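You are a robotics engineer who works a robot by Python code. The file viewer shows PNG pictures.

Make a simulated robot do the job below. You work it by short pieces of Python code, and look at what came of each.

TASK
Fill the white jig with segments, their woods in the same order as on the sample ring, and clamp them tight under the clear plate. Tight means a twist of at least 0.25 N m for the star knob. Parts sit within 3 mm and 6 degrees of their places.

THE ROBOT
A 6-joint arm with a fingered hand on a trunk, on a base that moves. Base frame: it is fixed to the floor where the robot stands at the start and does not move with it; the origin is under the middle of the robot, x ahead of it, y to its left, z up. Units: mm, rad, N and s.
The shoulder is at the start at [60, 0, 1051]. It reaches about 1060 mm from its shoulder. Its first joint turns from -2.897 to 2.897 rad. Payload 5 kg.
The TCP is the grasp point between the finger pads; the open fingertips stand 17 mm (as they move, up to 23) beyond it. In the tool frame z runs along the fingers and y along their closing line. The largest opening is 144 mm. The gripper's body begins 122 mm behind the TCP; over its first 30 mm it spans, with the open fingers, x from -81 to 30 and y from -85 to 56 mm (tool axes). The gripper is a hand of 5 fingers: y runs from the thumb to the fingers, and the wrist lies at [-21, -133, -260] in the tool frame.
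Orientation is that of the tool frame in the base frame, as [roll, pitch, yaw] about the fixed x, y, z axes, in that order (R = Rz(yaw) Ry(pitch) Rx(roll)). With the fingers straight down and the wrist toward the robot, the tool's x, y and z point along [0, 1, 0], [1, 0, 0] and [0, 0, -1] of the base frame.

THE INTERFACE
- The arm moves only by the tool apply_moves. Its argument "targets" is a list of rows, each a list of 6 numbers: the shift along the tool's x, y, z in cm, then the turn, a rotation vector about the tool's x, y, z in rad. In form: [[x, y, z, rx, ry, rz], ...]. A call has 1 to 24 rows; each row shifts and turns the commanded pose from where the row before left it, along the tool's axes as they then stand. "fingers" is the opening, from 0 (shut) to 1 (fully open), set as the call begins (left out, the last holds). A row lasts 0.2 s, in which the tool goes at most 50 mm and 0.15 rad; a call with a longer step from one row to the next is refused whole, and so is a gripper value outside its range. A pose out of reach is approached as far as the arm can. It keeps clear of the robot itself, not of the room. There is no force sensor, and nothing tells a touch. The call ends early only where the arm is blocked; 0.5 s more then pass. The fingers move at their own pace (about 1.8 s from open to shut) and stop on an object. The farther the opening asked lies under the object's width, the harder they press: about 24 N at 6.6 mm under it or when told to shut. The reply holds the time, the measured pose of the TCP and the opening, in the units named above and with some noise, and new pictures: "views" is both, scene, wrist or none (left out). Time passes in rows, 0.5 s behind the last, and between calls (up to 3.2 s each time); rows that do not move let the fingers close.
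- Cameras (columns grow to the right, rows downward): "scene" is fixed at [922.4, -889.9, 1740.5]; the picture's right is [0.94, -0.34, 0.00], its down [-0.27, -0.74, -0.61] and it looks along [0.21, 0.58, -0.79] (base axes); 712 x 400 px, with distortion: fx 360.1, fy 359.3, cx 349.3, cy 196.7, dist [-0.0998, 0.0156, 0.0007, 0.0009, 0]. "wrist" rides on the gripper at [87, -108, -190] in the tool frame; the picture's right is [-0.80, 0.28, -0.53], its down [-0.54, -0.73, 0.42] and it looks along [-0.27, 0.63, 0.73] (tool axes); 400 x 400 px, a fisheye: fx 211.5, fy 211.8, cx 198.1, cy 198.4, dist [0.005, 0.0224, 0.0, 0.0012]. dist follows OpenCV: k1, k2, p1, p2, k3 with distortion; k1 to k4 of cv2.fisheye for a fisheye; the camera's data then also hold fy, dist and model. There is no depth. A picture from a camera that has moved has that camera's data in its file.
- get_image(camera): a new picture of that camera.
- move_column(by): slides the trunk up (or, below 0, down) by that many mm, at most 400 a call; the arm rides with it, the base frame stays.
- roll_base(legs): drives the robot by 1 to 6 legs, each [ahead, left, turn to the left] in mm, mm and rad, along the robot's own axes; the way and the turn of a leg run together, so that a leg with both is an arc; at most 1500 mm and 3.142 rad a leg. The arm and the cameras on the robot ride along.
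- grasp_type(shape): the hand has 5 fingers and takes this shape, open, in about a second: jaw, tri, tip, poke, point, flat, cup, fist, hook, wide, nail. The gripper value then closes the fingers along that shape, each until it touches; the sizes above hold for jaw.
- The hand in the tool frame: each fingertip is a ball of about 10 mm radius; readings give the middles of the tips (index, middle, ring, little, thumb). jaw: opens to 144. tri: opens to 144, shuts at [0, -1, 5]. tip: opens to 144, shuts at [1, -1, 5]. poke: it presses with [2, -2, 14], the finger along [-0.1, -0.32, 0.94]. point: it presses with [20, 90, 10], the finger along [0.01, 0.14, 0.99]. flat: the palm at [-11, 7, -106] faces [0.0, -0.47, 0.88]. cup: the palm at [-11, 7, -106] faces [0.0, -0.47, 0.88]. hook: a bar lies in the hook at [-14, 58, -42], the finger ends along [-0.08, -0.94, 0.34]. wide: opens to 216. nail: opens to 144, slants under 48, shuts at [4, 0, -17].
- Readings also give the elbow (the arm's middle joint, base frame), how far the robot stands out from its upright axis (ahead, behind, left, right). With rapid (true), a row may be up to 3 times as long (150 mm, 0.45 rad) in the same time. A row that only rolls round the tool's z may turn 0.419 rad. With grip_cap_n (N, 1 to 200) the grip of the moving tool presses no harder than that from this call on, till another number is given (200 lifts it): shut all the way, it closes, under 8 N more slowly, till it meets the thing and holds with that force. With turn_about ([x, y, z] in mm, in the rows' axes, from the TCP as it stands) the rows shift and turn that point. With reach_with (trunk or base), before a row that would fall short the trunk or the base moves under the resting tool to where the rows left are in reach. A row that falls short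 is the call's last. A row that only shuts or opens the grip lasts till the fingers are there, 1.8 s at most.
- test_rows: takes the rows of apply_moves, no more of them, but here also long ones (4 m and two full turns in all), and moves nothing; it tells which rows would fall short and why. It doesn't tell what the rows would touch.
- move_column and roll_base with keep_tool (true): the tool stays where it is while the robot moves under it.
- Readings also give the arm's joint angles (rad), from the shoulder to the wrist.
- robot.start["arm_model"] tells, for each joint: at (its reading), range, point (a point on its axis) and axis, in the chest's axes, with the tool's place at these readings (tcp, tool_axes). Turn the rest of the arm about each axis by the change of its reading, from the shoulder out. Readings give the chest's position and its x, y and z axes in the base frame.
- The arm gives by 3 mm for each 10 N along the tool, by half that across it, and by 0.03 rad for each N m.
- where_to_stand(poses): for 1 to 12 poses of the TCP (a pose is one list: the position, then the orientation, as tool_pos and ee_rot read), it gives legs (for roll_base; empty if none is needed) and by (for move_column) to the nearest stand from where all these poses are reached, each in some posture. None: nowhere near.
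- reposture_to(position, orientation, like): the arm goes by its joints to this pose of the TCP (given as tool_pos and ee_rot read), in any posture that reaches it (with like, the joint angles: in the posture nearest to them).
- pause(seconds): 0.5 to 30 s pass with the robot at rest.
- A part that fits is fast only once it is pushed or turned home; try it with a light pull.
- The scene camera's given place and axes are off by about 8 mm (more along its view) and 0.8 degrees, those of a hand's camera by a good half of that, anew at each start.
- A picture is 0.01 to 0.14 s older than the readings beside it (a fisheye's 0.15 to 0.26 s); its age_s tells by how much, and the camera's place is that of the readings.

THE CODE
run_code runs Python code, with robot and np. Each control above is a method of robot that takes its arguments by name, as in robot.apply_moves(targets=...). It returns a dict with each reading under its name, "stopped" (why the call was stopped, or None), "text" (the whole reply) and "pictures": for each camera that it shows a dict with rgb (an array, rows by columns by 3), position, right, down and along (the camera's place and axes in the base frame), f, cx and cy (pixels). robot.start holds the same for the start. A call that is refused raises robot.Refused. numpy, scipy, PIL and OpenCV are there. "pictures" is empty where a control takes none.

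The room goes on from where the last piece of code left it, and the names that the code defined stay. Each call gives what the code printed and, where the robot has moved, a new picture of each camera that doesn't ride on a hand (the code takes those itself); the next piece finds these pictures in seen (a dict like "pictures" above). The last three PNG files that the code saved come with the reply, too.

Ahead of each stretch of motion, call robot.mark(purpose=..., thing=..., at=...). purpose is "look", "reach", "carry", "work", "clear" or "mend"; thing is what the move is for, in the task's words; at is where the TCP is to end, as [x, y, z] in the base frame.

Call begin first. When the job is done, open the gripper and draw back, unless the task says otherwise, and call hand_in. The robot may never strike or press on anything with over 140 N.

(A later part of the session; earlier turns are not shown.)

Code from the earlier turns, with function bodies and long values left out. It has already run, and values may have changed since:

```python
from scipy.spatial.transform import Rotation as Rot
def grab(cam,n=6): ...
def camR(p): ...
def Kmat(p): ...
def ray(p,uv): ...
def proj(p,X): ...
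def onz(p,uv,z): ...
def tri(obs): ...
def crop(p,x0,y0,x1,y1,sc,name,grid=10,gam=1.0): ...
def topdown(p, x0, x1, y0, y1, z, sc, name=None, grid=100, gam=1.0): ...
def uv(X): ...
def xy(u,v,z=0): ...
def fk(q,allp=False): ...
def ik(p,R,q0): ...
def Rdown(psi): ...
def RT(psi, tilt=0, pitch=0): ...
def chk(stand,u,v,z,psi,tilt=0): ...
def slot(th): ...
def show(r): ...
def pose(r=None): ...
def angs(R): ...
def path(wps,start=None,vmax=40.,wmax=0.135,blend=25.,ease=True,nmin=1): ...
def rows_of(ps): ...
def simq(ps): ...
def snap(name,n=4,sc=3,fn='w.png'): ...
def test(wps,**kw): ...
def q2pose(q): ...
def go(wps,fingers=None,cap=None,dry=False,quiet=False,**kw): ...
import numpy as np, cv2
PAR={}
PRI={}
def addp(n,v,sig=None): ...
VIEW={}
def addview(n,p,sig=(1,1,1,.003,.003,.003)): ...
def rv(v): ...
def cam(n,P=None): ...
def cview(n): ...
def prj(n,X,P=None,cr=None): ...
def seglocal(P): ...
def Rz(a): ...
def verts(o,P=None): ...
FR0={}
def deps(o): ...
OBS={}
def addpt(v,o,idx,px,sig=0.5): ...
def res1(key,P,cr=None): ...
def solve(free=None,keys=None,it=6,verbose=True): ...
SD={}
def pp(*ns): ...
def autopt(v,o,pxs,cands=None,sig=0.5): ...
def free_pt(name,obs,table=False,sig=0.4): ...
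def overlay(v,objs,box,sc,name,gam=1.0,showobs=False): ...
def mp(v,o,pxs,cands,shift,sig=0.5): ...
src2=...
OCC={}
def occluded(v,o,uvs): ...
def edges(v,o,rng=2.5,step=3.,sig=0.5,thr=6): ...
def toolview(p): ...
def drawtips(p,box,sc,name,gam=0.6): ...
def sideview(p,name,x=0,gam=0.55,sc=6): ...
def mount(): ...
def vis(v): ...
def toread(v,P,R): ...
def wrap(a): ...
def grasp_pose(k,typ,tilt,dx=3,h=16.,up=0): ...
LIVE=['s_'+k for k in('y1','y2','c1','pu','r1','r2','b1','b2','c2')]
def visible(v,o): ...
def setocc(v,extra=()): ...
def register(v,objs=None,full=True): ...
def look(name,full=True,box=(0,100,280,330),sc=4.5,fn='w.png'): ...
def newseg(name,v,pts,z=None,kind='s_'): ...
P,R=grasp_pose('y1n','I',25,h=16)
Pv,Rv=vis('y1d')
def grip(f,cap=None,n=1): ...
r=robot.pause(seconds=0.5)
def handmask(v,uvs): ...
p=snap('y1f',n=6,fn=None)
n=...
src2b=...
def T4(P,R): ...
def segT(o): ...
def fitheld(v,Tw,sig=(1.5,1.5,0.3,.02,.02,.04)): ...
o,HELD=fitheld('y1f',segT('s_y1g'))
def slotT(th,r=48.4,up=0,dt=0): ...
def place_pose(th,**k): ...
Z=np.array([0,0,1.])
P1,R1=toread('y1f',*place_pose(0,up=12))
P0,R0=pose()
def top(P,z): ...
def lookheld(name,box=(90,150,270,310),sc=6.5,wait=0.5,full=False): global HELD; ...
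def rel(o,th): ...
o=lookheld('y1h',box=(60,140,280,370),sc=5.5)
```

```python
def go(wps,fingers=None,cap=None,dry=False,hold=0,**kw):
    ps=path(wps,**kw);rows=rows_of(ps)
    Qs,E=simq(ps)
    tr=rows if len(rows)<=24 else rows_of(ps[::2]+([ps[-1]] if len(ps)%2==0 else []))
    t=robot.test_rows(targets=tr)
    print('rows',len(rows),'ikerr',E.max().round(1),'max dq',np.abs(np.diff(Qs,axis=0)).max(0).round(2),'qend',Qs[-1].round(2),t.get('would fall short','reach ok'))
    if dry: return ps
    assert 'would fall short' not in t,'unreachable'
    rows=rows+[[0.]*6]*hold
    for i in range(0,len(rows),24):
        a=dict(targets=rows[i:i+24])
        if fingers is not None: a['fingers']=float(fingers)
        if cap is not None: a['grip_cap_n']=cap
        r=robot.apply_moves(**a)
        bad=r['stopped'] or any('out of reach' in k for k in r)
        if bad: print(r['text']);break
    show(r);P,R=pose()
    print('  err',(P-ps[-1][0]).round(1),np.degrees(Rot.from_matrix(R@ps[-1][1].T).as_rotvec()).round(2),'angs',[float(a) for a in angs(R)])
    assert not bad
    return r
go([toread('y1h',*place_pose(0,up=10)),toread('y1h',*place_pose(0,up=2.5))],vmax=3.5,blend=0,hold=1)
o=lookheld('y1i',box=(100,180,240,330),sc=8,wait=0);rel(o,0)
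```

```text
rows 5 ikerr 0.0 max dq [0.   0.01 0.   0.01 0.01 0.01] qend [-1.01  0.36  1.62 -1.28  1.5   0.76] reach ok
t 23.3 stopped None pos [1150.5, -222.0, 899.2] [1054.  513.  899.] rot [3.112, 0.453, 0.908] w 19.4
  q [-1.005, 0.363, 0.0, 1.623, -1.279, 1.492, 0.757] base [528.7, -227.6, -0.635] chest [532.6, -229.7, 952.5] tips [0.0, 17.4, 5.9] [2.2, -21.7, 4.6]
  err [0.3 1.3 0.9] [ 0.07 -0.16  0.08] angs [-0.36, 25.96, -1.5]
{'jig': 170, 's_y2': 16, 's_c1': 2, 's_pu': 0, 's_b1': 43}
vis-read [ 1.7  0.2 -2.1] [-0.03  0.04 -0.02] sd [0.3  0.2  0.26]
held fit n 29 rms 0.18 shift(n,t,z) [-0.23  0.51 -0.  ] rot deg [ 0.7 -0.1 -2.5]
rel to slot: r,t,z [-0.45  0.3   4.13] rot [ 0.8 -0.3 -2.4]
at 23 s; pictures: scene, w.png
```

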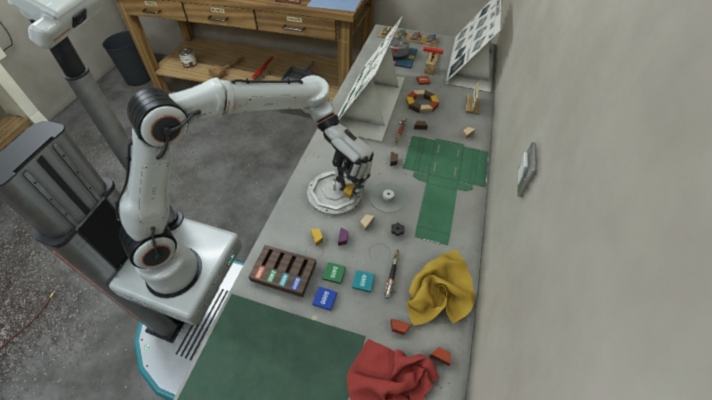

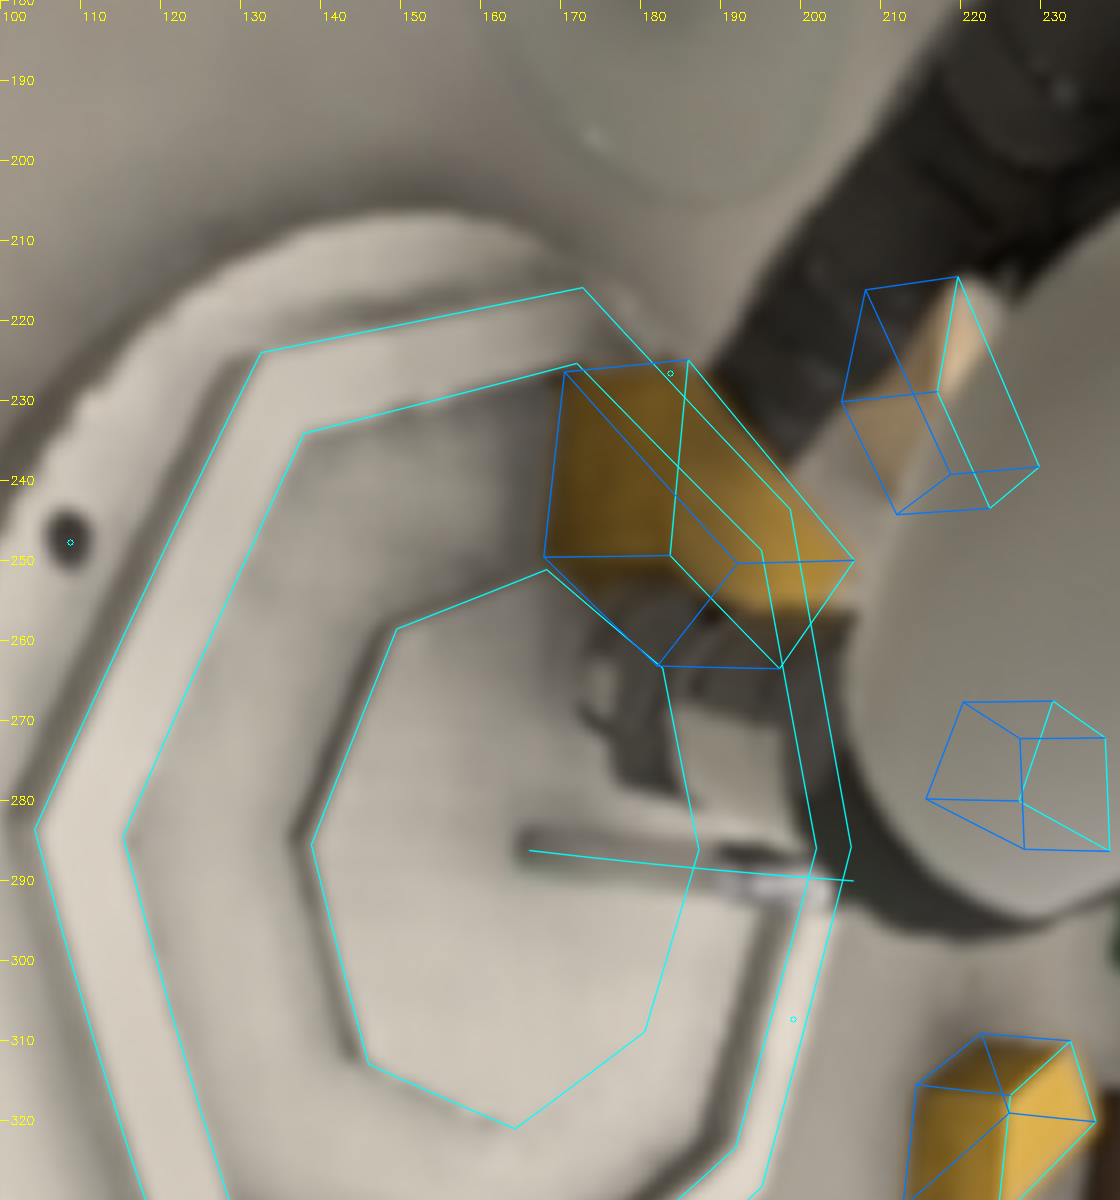

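```python
Pt,Rt=place_pose(0,up=2.0,r=48.3);Pv,Rv=vis('y1i');print((Pt-Pv).round(2))
P0,R0=pose();T=slotT(0)
d=T[:3,:3]@np.array([0.7,-0.2,-2.0])
go([(P0+d,R0)],vmax=3,hold=2)
o=lookheld('y1j',box=(140,200,230,300),sc=12,wait=0);rel(o,0)
```

```text
[ 0.52 -0.35 -2.2 ]
rows 1 ikerr 0.0 max dq [0. 0. 0. 0. 0. 0.] qend [-1.01  0.37  1.62 -1.28  1.49  0.76] reach ok
t 24.0 stopped None pos [1150.8, -222.3, 899.0] [1054.  513.  899.] rot [3.111, 0.455, 0.911] w 19.4
  q [-1.005, 0.365, 0.0, 1.621, -1.281, 1.494, 0.756] base [528.7, -227.6, -0.635] chest [532.4, -229.7, 952.5] tips [1.1, 17.2, 4.4] [2.2, -21.7, 4.6]
  err [-0.2  0.3  1.8] [-0.12  0.03  0.2 ] angs [-0.16, 26.08, -1.55]
{'jig': 168, 's_y2': 16, 's_c1': 2, 's_pu': 0, 's_b1': 43}
vis-read [ 1.8  0.4 -2.2] [-0.04 -0.17 -0.22] sd [0.3  0.2  0.26]
held fit n 29 rms 0.19 shift(n,t,z) [-0.21 -0.3   0.07] rot deg [0.6 0.1 0.6]
rel to slot: r,t,z [-0.24  0.2   3.82] rot [ 1.5 -0.4 -1.8]
at 24 s; pictures: scene, w.png
```

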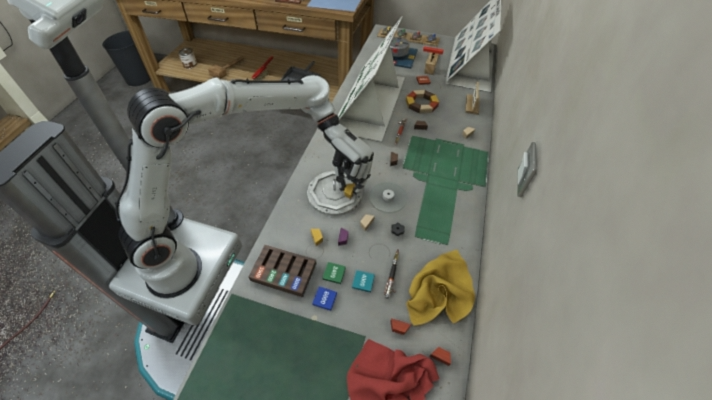

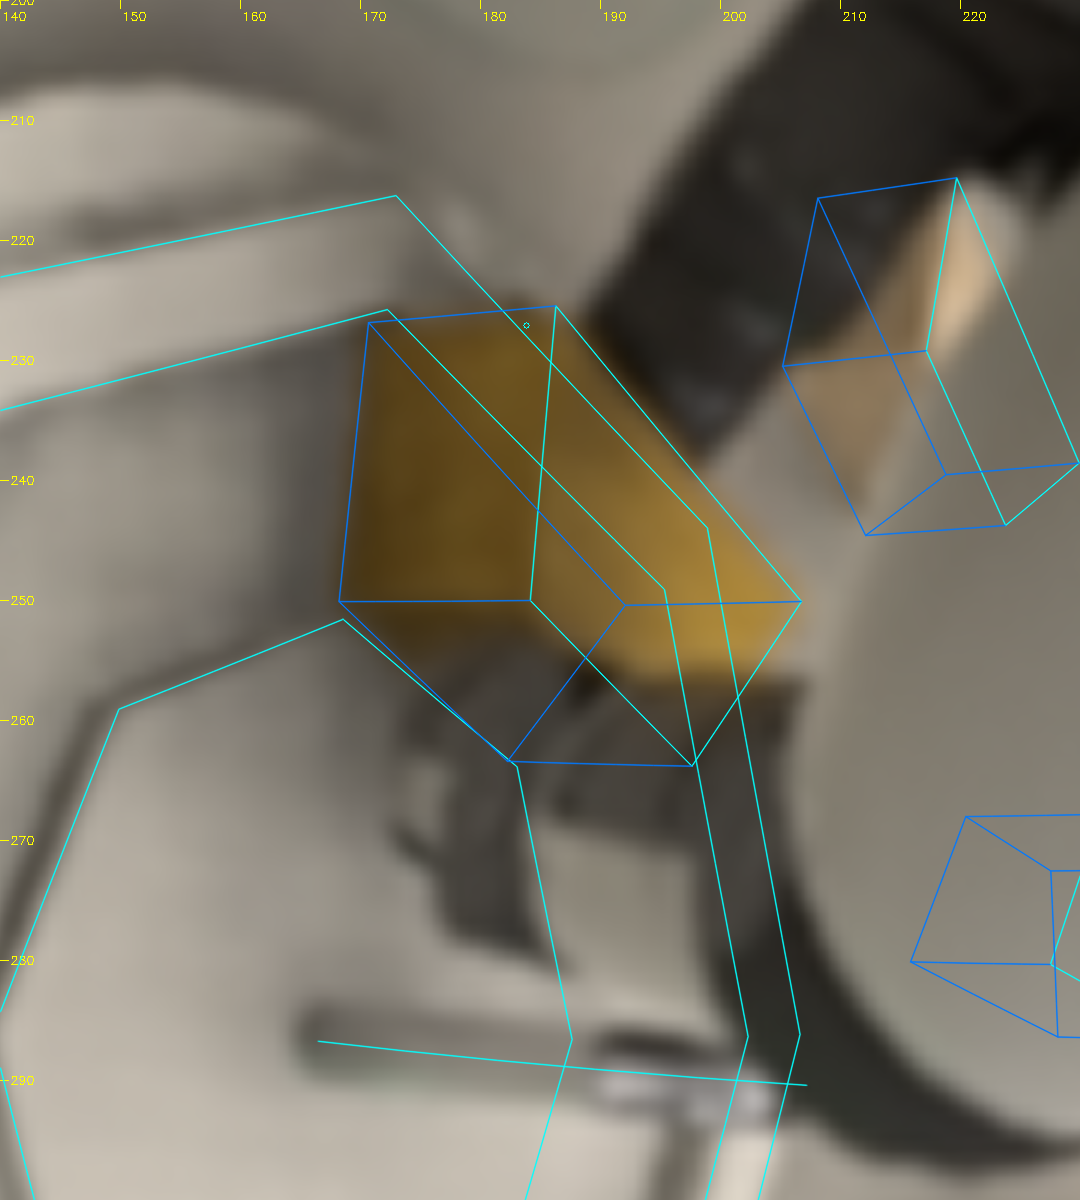

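```python
robot.mark(purpose='clear',thing='yellow segment',at=[float(a) for a in pose()[0]+[0,0,60]])
r=grip(0.225,n=2)
addp('j_y1',[*slotT(0)[:2,3],PAR['jig'][2]]);LIVE.append('j_y1')
def lookseat(name,o,th,box=(140,200,230,300),sc=12):
    p=snap(name,n=6,fn=None);p['held']=True;addview(name,p)
    objs=[q for q in ['jig']+LIVE if visible(name,q) and q!=o]
    for rng in(4,3,2):
        setocc(name);ns=[edges(name,q,rng=rng) for q in objs]
        solve(free=['v_'+name],keys=[(name,q,'e') for q in objs],it=3,verbose=False)
    OCC[name]=[];f,_=fitheld(name,segT(o),sig=(1.5,1.5,2,.05,.05,.05));rel(f,th)
    overlay(name,['jig',f],box,sc,'w.png',gam=0.8)
lookseat('y1k','j_y1',0)
```

```text
t 25.7 stopped None pos [1150.2, -222.9, 896.5] [1054.  512.  896.] rot [3.121, 0.455, 0.914] w 33.5
  q [-1.002, 0.368, 0.0, 1.618, -1.271, 1.494, 0.749] base [528.7, -227.6, -0.635] chest [532.8, -229.5, 952.4] tips [-0.3, 27.0, 5.9] [-1.2, -27.7, 4.2]
held fit n 44 rms 0.35 shift(n,t,z) [-0.68  0.77  1.21] rot deg [1.2 9.5 0.6]
rel to slot: r,t,z [-0.28  0.77  1.21] rot [1.2 9.5 0.6]
at 26 s; pictures: scene, w.png
```

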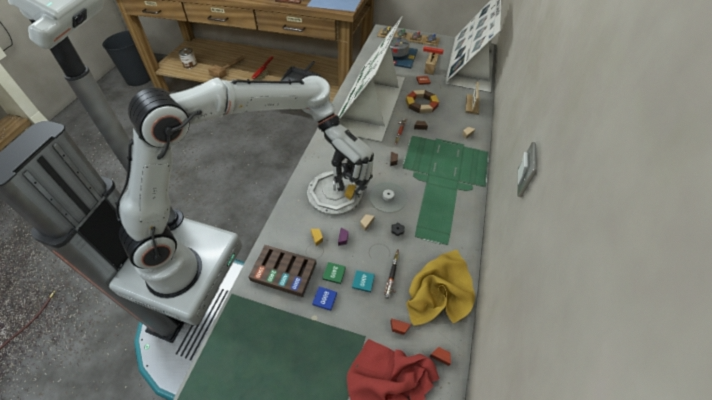

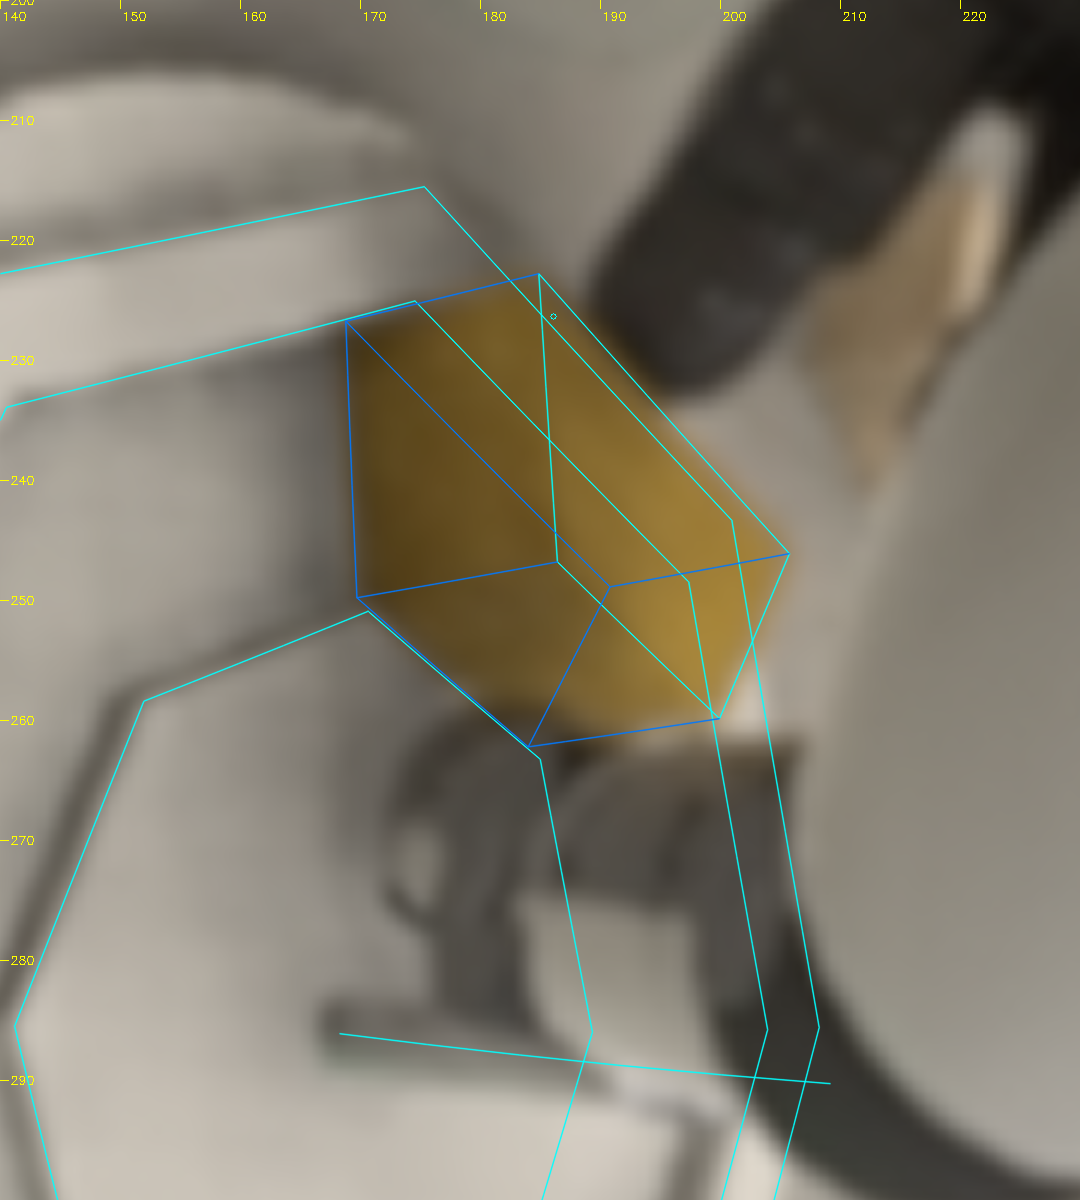

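```python
show(robot.pause(seconds=0.5))
p=snap('y1l',n=8,fn=None);p['held']=True;addview('y1l',p)
objs=['jig','s_y2','s_b1']
for rng in(4,3,2):
    setocc('y1l');ns=[edges('y1l',q,rng=rng) for q in objs]
    solve(free=['v_y1l'],keys=[('y1l',q,'e') for q in objs],it=3,verbose=False)
solve(it=3);pp('zt','mw','sd','jd','jig')
OCC['y1l']=[]
T=slotT(0,r=47.2,up=2.2)@T4([0,0,0],rv([0,np.radians(10.5),0]))
f,_=fitheld('y1l',T,sig=(1.5,1.5,0.2,.01,.03,.04));rel(f,0)
Tt=np.linalg.inv(segT(f))@T4(*vis('y1l'))
for t in np.array(p['r']['fingertips'])[[0,4]]: print('tip in seg frame',(Tt@np.r_[t,1])[:3].round(1),'in slot',(np.linalg.inv(slotT(0,r=0))@T4(*vis('y1l'))@np.r_[t,1])[:3].round(1))
overlay('y1l',['jig',f],(140,200,230,300),12,'w.png',gam=0.8)
crop(p,140,200,230,300,12,'a.png',gam=0.7)
crop(VIEW['y1c'],30,80,170,220,8,'b.png',gam=1.3);
```

```text
t 26.2 stopped None pos [1150.1, -222.9, 896.8] [1054.  512.  897.] rot [3.121, 0.455, 0.914] w 31.7
  q [-1.002, 0.368, 0.0, 1.618, -1.271, 1.494, 0.747] base [528.7, -227.6, -0.635] chest [532.7, -229.6, 952.4] tips [-0.3, 27.0, 5.9] [-0.9, -27.0, 4.0]
n 3775 rms 0.408 mad 0.275
zt [860.83] +- [1.112]
mw [6.3694, 0.3012, 5.7039, 0.0018, 0.0003, 0.0061] +- [0.715, 0.687, 1.124, 0.002, 0.001, 0.002]
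sd [48.66, 29.68, 23.94, 21.13] +- [0.207, 0.226, 0.107, 0.099]
jd [34.87, 61.1, 71.0, 77.8, 18.12, 21.02, 13.77, 67.45, 87.0] +- [0.103, 0.174, 0.201, 0.357, 0.172, 0.162, 0.56, 0.881, 10.0]
jig [1109.83, -197.21, -0.63] +- [0.675, 0.926, 0.002]
held fit n 43 rms 0.37 shift(n,t,z) [-0.04  1.48 -0.04] rot deg [ 0.7 -0.4  0.3]
rel to slot: r,t,z [-0.84  1.48  2.16] rot [ 0.7 10.1  0.3]
tip in seg frame [24.9  1.3 19.7] in slot [75.1  2.6 17.2]
tip in seg frame [-28.4   3.   11.2] in slot [21.1  4.2 18.2]
at 26 s; pictures: scene, w.png, a.png, b.png
```

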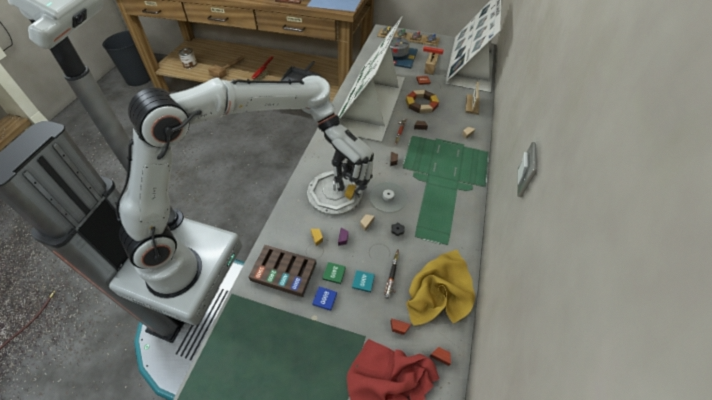

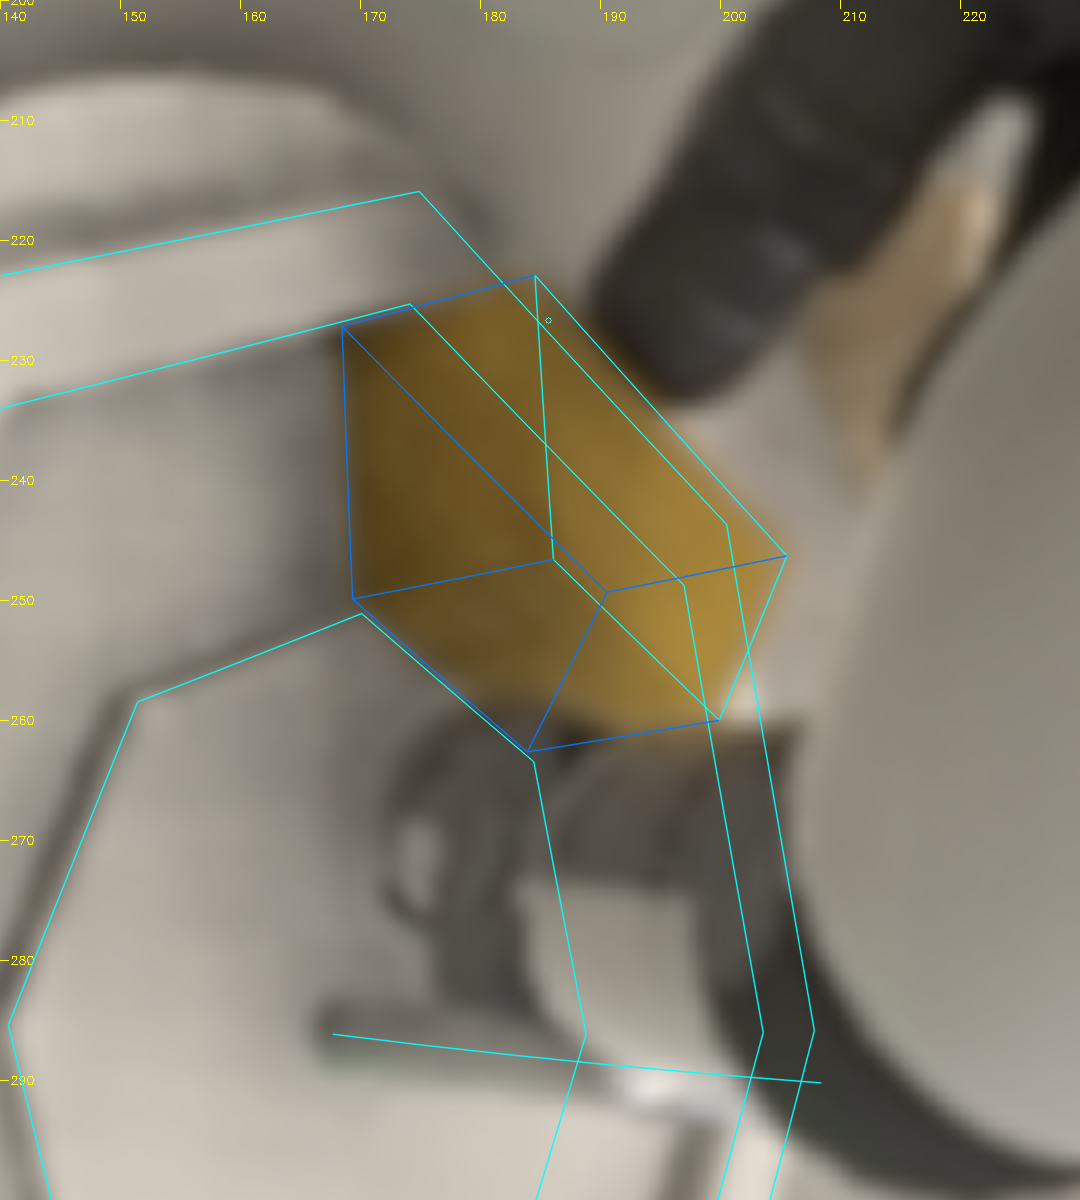

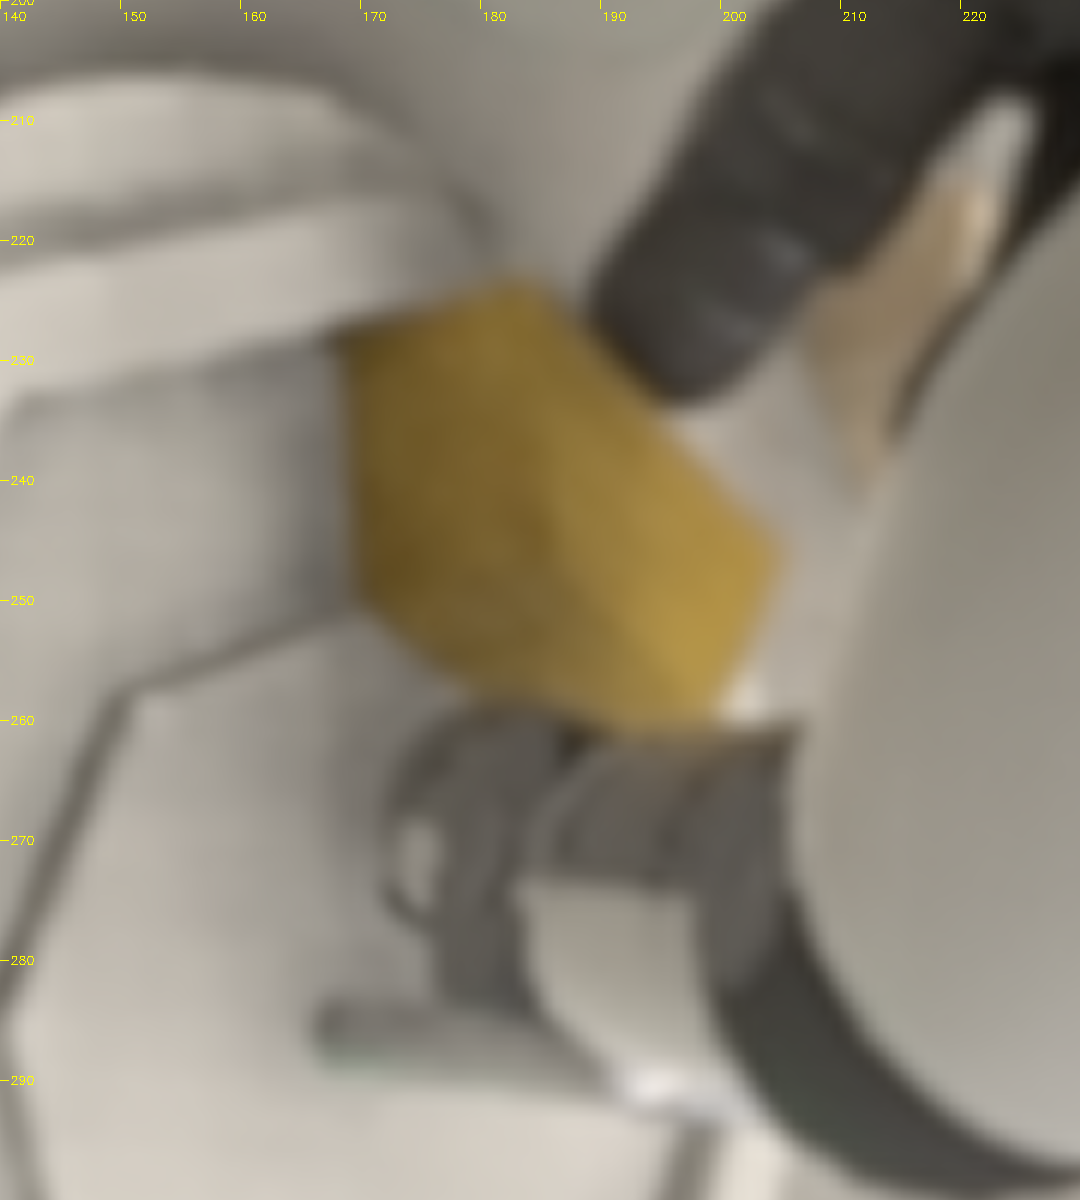

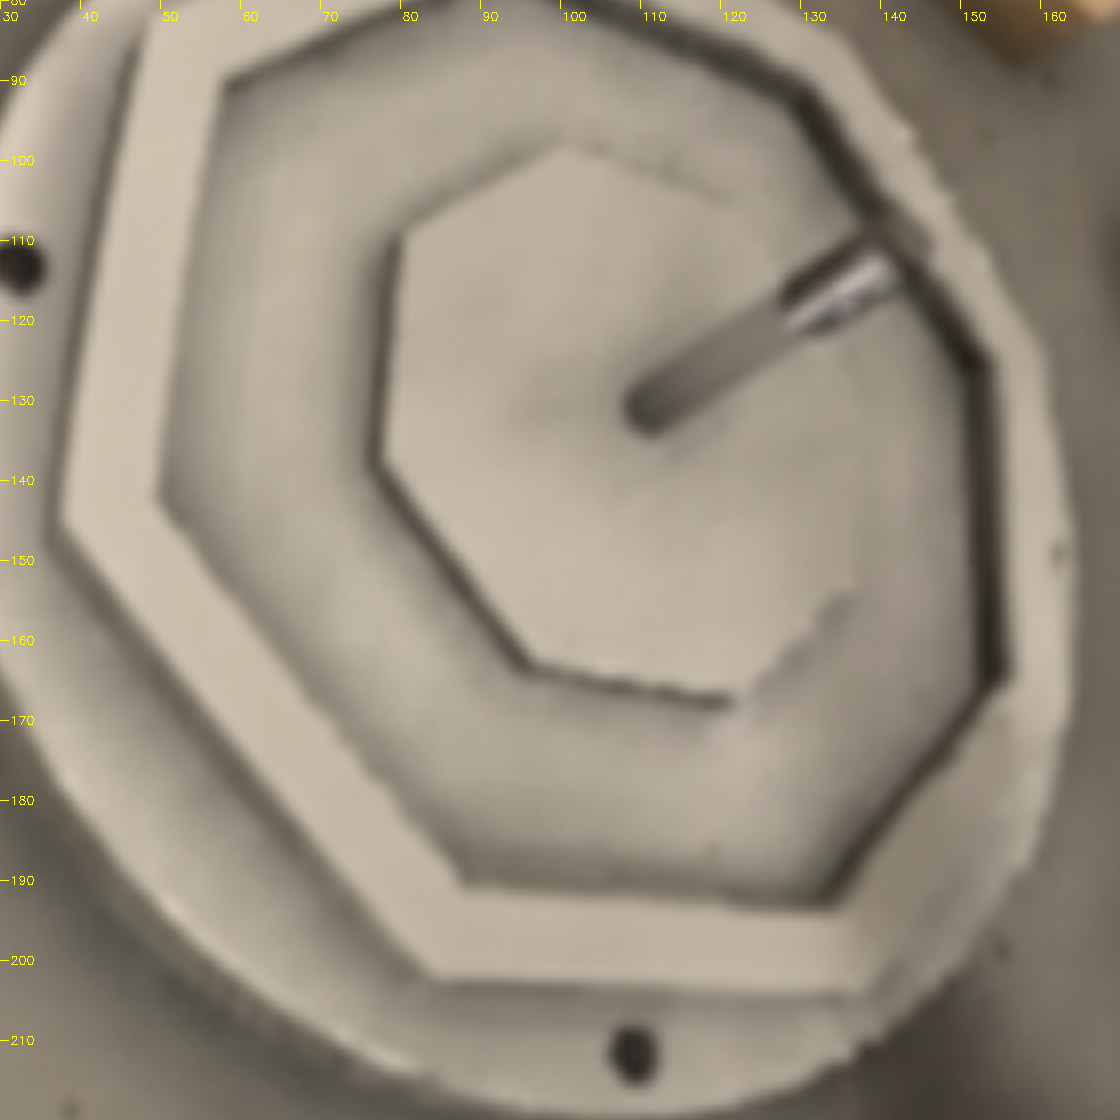

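```python
P0,R0=pose();n=slotT(0)[:3,0]
robot.mark(purpose='mend',thing='yellow segment',at=[float(a) for a in P0+7*n])
go([(P0+7.0*n,R0)],vmax=3,hold=2)
def lookseat(name,T,th,box=(140,200,230,300),sc=12,sig=(1.5,1.5,2,.03,.1,.05),skip=()):
    p=snap(name,n=6,fn=None);p['held']=True;addview(name,p)
    objs=[q for q in ['jig']+LIVE if visible(name,q) and q not in skip]
    for rng in(4,3,2):
        setocc(name);ns=[edges(name,q,rng=rng) for q in objs]
        solve(free=['v_'+name],keys=[(name,q,'e') for q in objs],it=3,verbose=False)
    OCC[name]=[];f,_=fitheld(name,T,sig=sig);rel(f,th)
    Tt=np.linalg.inv(segT(f))@T4(*vis(name))
    for t in np.array(p['r']['fingertips'])[[0,4]]: print('tip in seg frame',(Tt@np.r_[t,1])[:3].round(1),'in slot',(np.linalg.inv(slotT(th,r=0))@T4(*vis(name))@np.r_[t,1])[:3].round(1))
    overlay(name,['jig',f],box,sc,'w.png',gam=0.8)
lookseat('y1m',slotT(0,r=48,up=1.1,dt=1.2)@T4([0,0,0],rv([0,np.radians(5),0])),0,skip=['j_y1'])
```

```text
rows 4 ikerr 0.0 max dq [0.   0.   0.01 0.   0.   0.  ] qend [-0.99  0.38  1.61 -1.27  1.49  0.74] reach ok
t 27.5 stopped None pos [1156.4, -225.5, 897.9] [1060.  513.  898.] rot [3.126, 0.457, 0.917] w 31.8
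  q [-0.991, 0.38, 0.0, 1.599, -1.269, 1.491, 0.735] base [528.7, -227.6, -0.635] chest [532.5, -229.6, 952.5] tips [-0.3, 27.0, 5.9] [-1.6, -27.6, 4.9]
  err [0.6 1.5 1.1] [0.07 0.27 0.05] angs [-0.2, 26.19, -0.79]
held fit n 36 rms 0.19 shift(n,t,z) [-0.26 -0.73  0.11] rot deg [-0.6  5.4 -0.1]
rel to slot: r,t,z [-0.25  0.47  1.23] rot [-0.6 10.4 -0.1]
tip in seg frame [30.9  2.5 21.7] in slot [82.1  3.1 17. ]
tip in seg frame [-22.9   2.9  12.4] in slot [27.5  3.5 17.6]
at 28 s; pictures: scene, w.png
```

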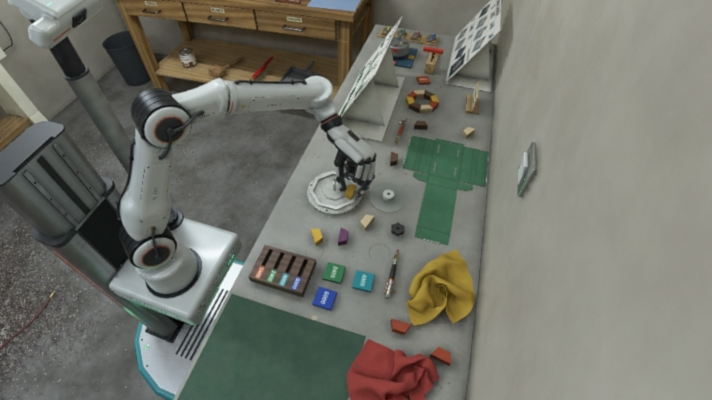

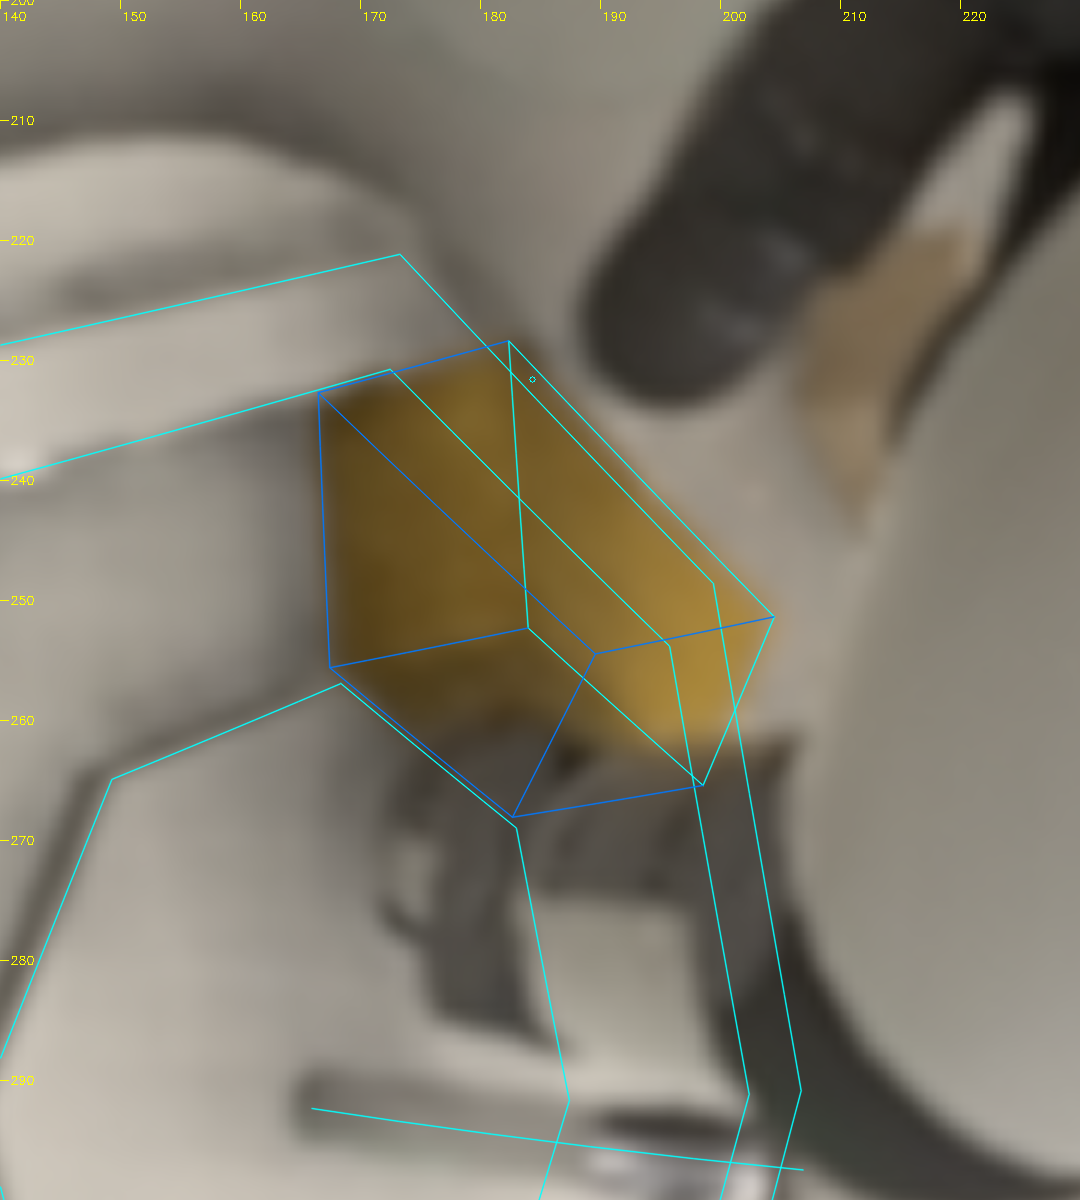

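```python
P0,R0=pose()
go([(P0+2.0*n,R0)],vmax=2,hold=2)
lookseat('y1n',slotT(0,r=48,up=2.1,dt=1.2)@T4([0,0,0],rv([0,np.radians(10),0])),0,skip=['j_y1'],sig=(1.5,1.5,0.3,.02,.1,.05))
```

```text
rows 1 ikerr 0.0 max dq [0. 0. 0. 0. 0. 0.] qend [-0.99  0.38  1.59 -1.27  1.49  0.73] reach ok
t 28.2 stopped None pos [1157.8, -227.8, 897.7] [1063.  512.  898.] rot [3.124, 0.455, 0.916] w 32.9
  q [-0.99, 0.382, 0.0, 1.597, -1.269, 1.489, 0.733] base [528.7, -227.6, -0.635] chest [532.5, -229.6, 952.5] tips [-0.3, 27.0, 5.9] [-0.3, -28.3, 4.5]
  err [-0.2 -1.1 -0.2] [ 0.03 -0.15 -0.01] angs [-0.2, 26.07, -0.89]
held fit n 36 rms 0.27 shift(n,t,z) [-0.27 -0.2  -0.1 ] rot deg [-0.1  0.8  1.2]
rel to slot: r,t,z [-0.28  1.    2.05] rot [ 0.  10.8  1.2]
tip in seg frame [32.3  1.2 21.3] in slot [83.4  2.9 17. ]
tip in seg frame [-22.1   4.1  11.4] in slot [28.1  4.7 17.3]
at 28 s; pictures: scene, w.png
```

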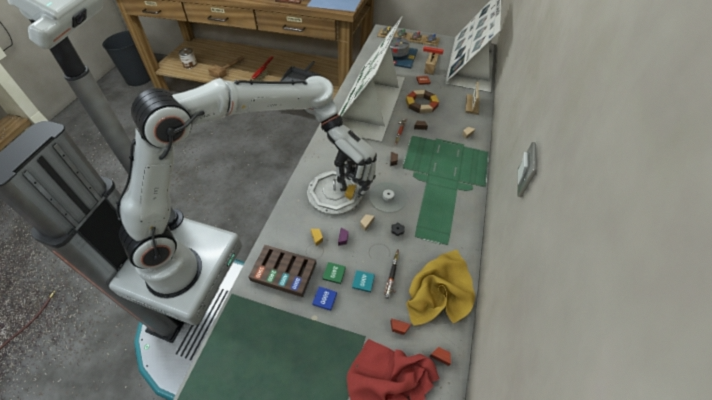

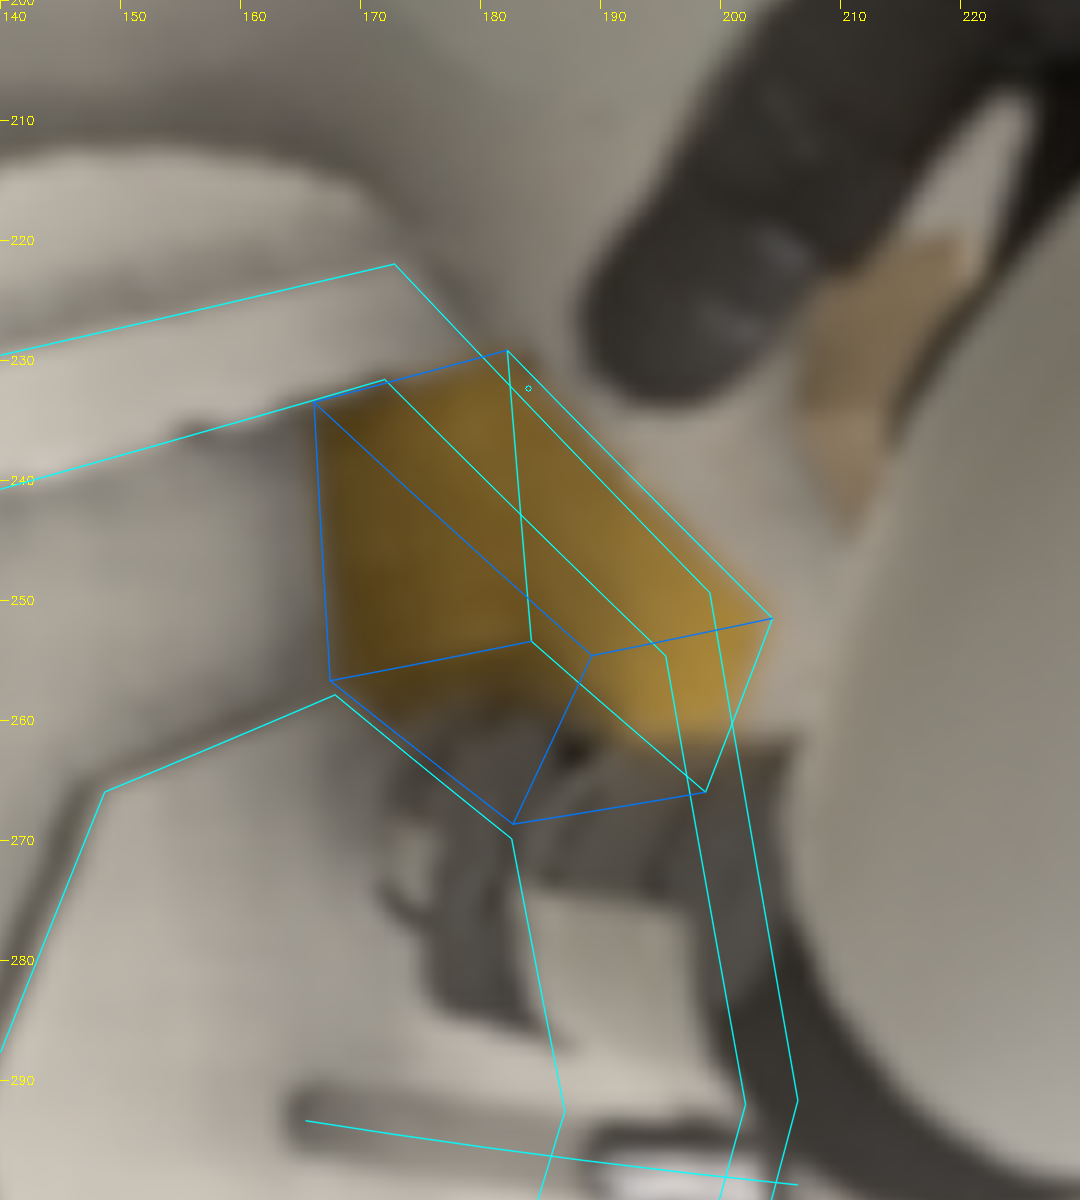

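```python
P0,R0=pose()
go([(P0-1.0*n-1.5*Z,R0),(P0-5.0*n-1.0*Z,R0)],vmax=2,hold=2,blend=0)
lookseat('y1o',slotT(0,r=48,up=1,dt=1.0)@T4([0,0,0],rv([0,np.radians(5),0])),0,skip=['j_y1'],sig=(1.5,1.5,1.5,.02,.1,.05))
```

```text
rows 5 ikerr 0.0 max dq [0. 0. 0. 0. 0. 0.] qend [-1.    0.37  1.61 -1.27  1.49  0.74] reach ok
t 30.1 stopped None pos [1154.6, -223.9, 897.5] [1058.  514.  898.] rot [3.124, 0.457, 0.918] w 32.2
  q [-0.995, 0.379, 0.0, 1.604, -1.271, 1.491, 0.74] base [528.7, -227.6, -0.635] chest [532.6, -229.7, 952.5] tips [-0.3, 27.0, 5.9] [-0.9, -26.4, 3.8]
  err [0.9 1.  0.8] [-0.09  0.07  0.11] angs [-0.09, 26.19, -0.89]
held fit n 36 rms 0.59 shift(n,t,z) [ 0.43 -1.03  0.38] rot deg [-0.9  4.2  0.4]
rel to slot: r,t,z [ 0.46 -0.03  1.34] rot [-0.9  9.2  0.4]
tip in seg frame [29.3  2.5 20.2] in slot [80.6  3.  16.6]
tip in seg frame [-23.6   4.4  12.9] in slot [27.2  4.4 17.8]
at 30 s; pictures: scene, w.png
```

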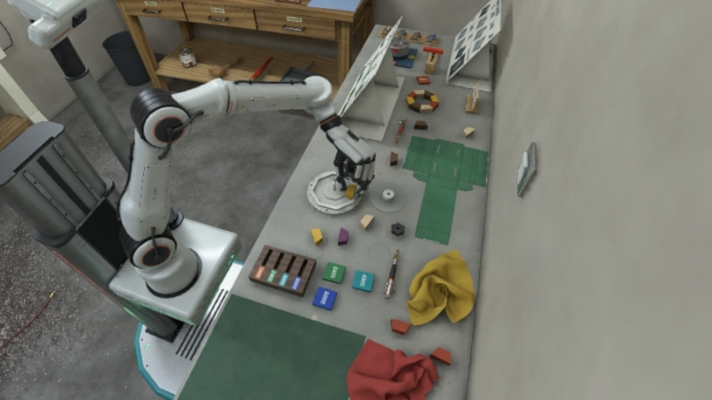

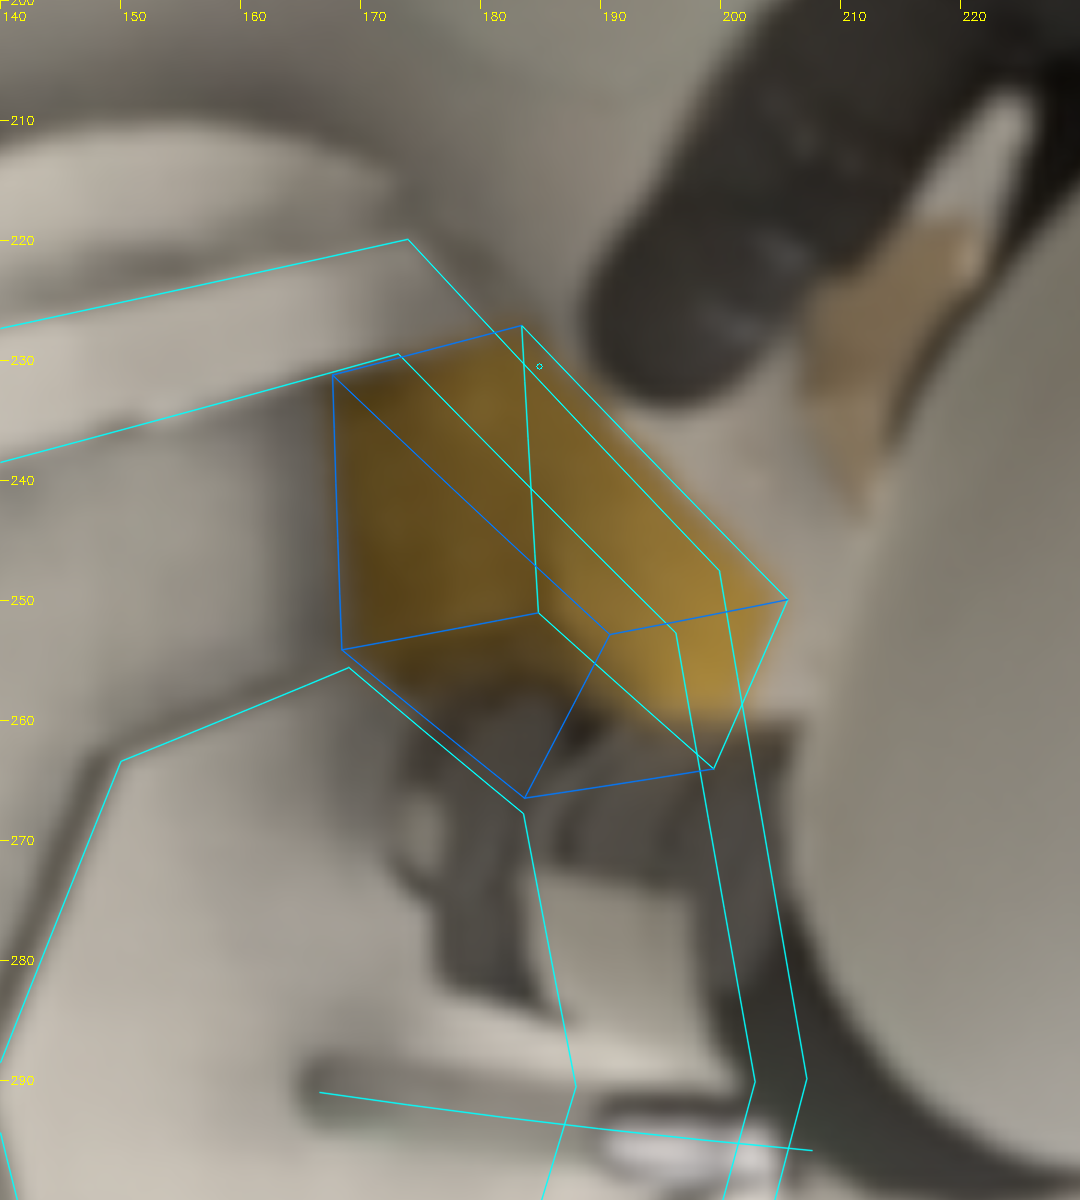

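```python
P0,R0=pose()
go([(P0-3.5*n,R0)],vmax=2,hold=2,blend=0)
lookseat('y1p',slotT(0,r=48,up=1,dt=1.0)@T4([0,0,0],rv([0,np.radians(5),0])),0,skip=['j_y1'],sig=(1.5,1.5,1.5,.02,.1,.05))
crop(VIEW['y1p'],140,200,230,300,12,'a.png',gam=0.7);
```

```text
rows 2 ikerr 0.0 max dq [0. 0. 0. 0. 0. 0.] qend [-1.    0.37  1.61 -1.27  1.49  0.74] reach ok
t 31.2 stopped None pos [1152.9, -224.5, 897.3] [1057.  512.  897.] rot [3.12, 0.456, 0.917] w 30.9
  q [-0.998, 0.374, 0.0, 1.609, -1.272, 1.492, 0.744] base [528.7, -227.6, -0.635] chest [532.7, -229.8, 952.5] tips [-0.3, 27.0, 5.9] [1.0, -26.0, 3.9]
  err [ 1.1 -2.6 -0.2] [-0.08 -0.2   0.04] angs [-0.05, 26.13, -1.09]
held fit n 35 rms 0.38 shift(n,t,z) [ 0.21 -0.7   0.19] rot deg [-0.7  4.3  0. ]
rel to slot: r,t,z [0.23 0.3  1.17] rot [-0.7  9.3  0. ]
tip in seg frame [27.4  2.6 20.9] in slot [78.7  3.1 17.3]
tip in seg frame [-24.9   5.7  12.5] in slot [25.7  6.2 17.5]
at 31 s; pictures: scene, w.png, a.png
```

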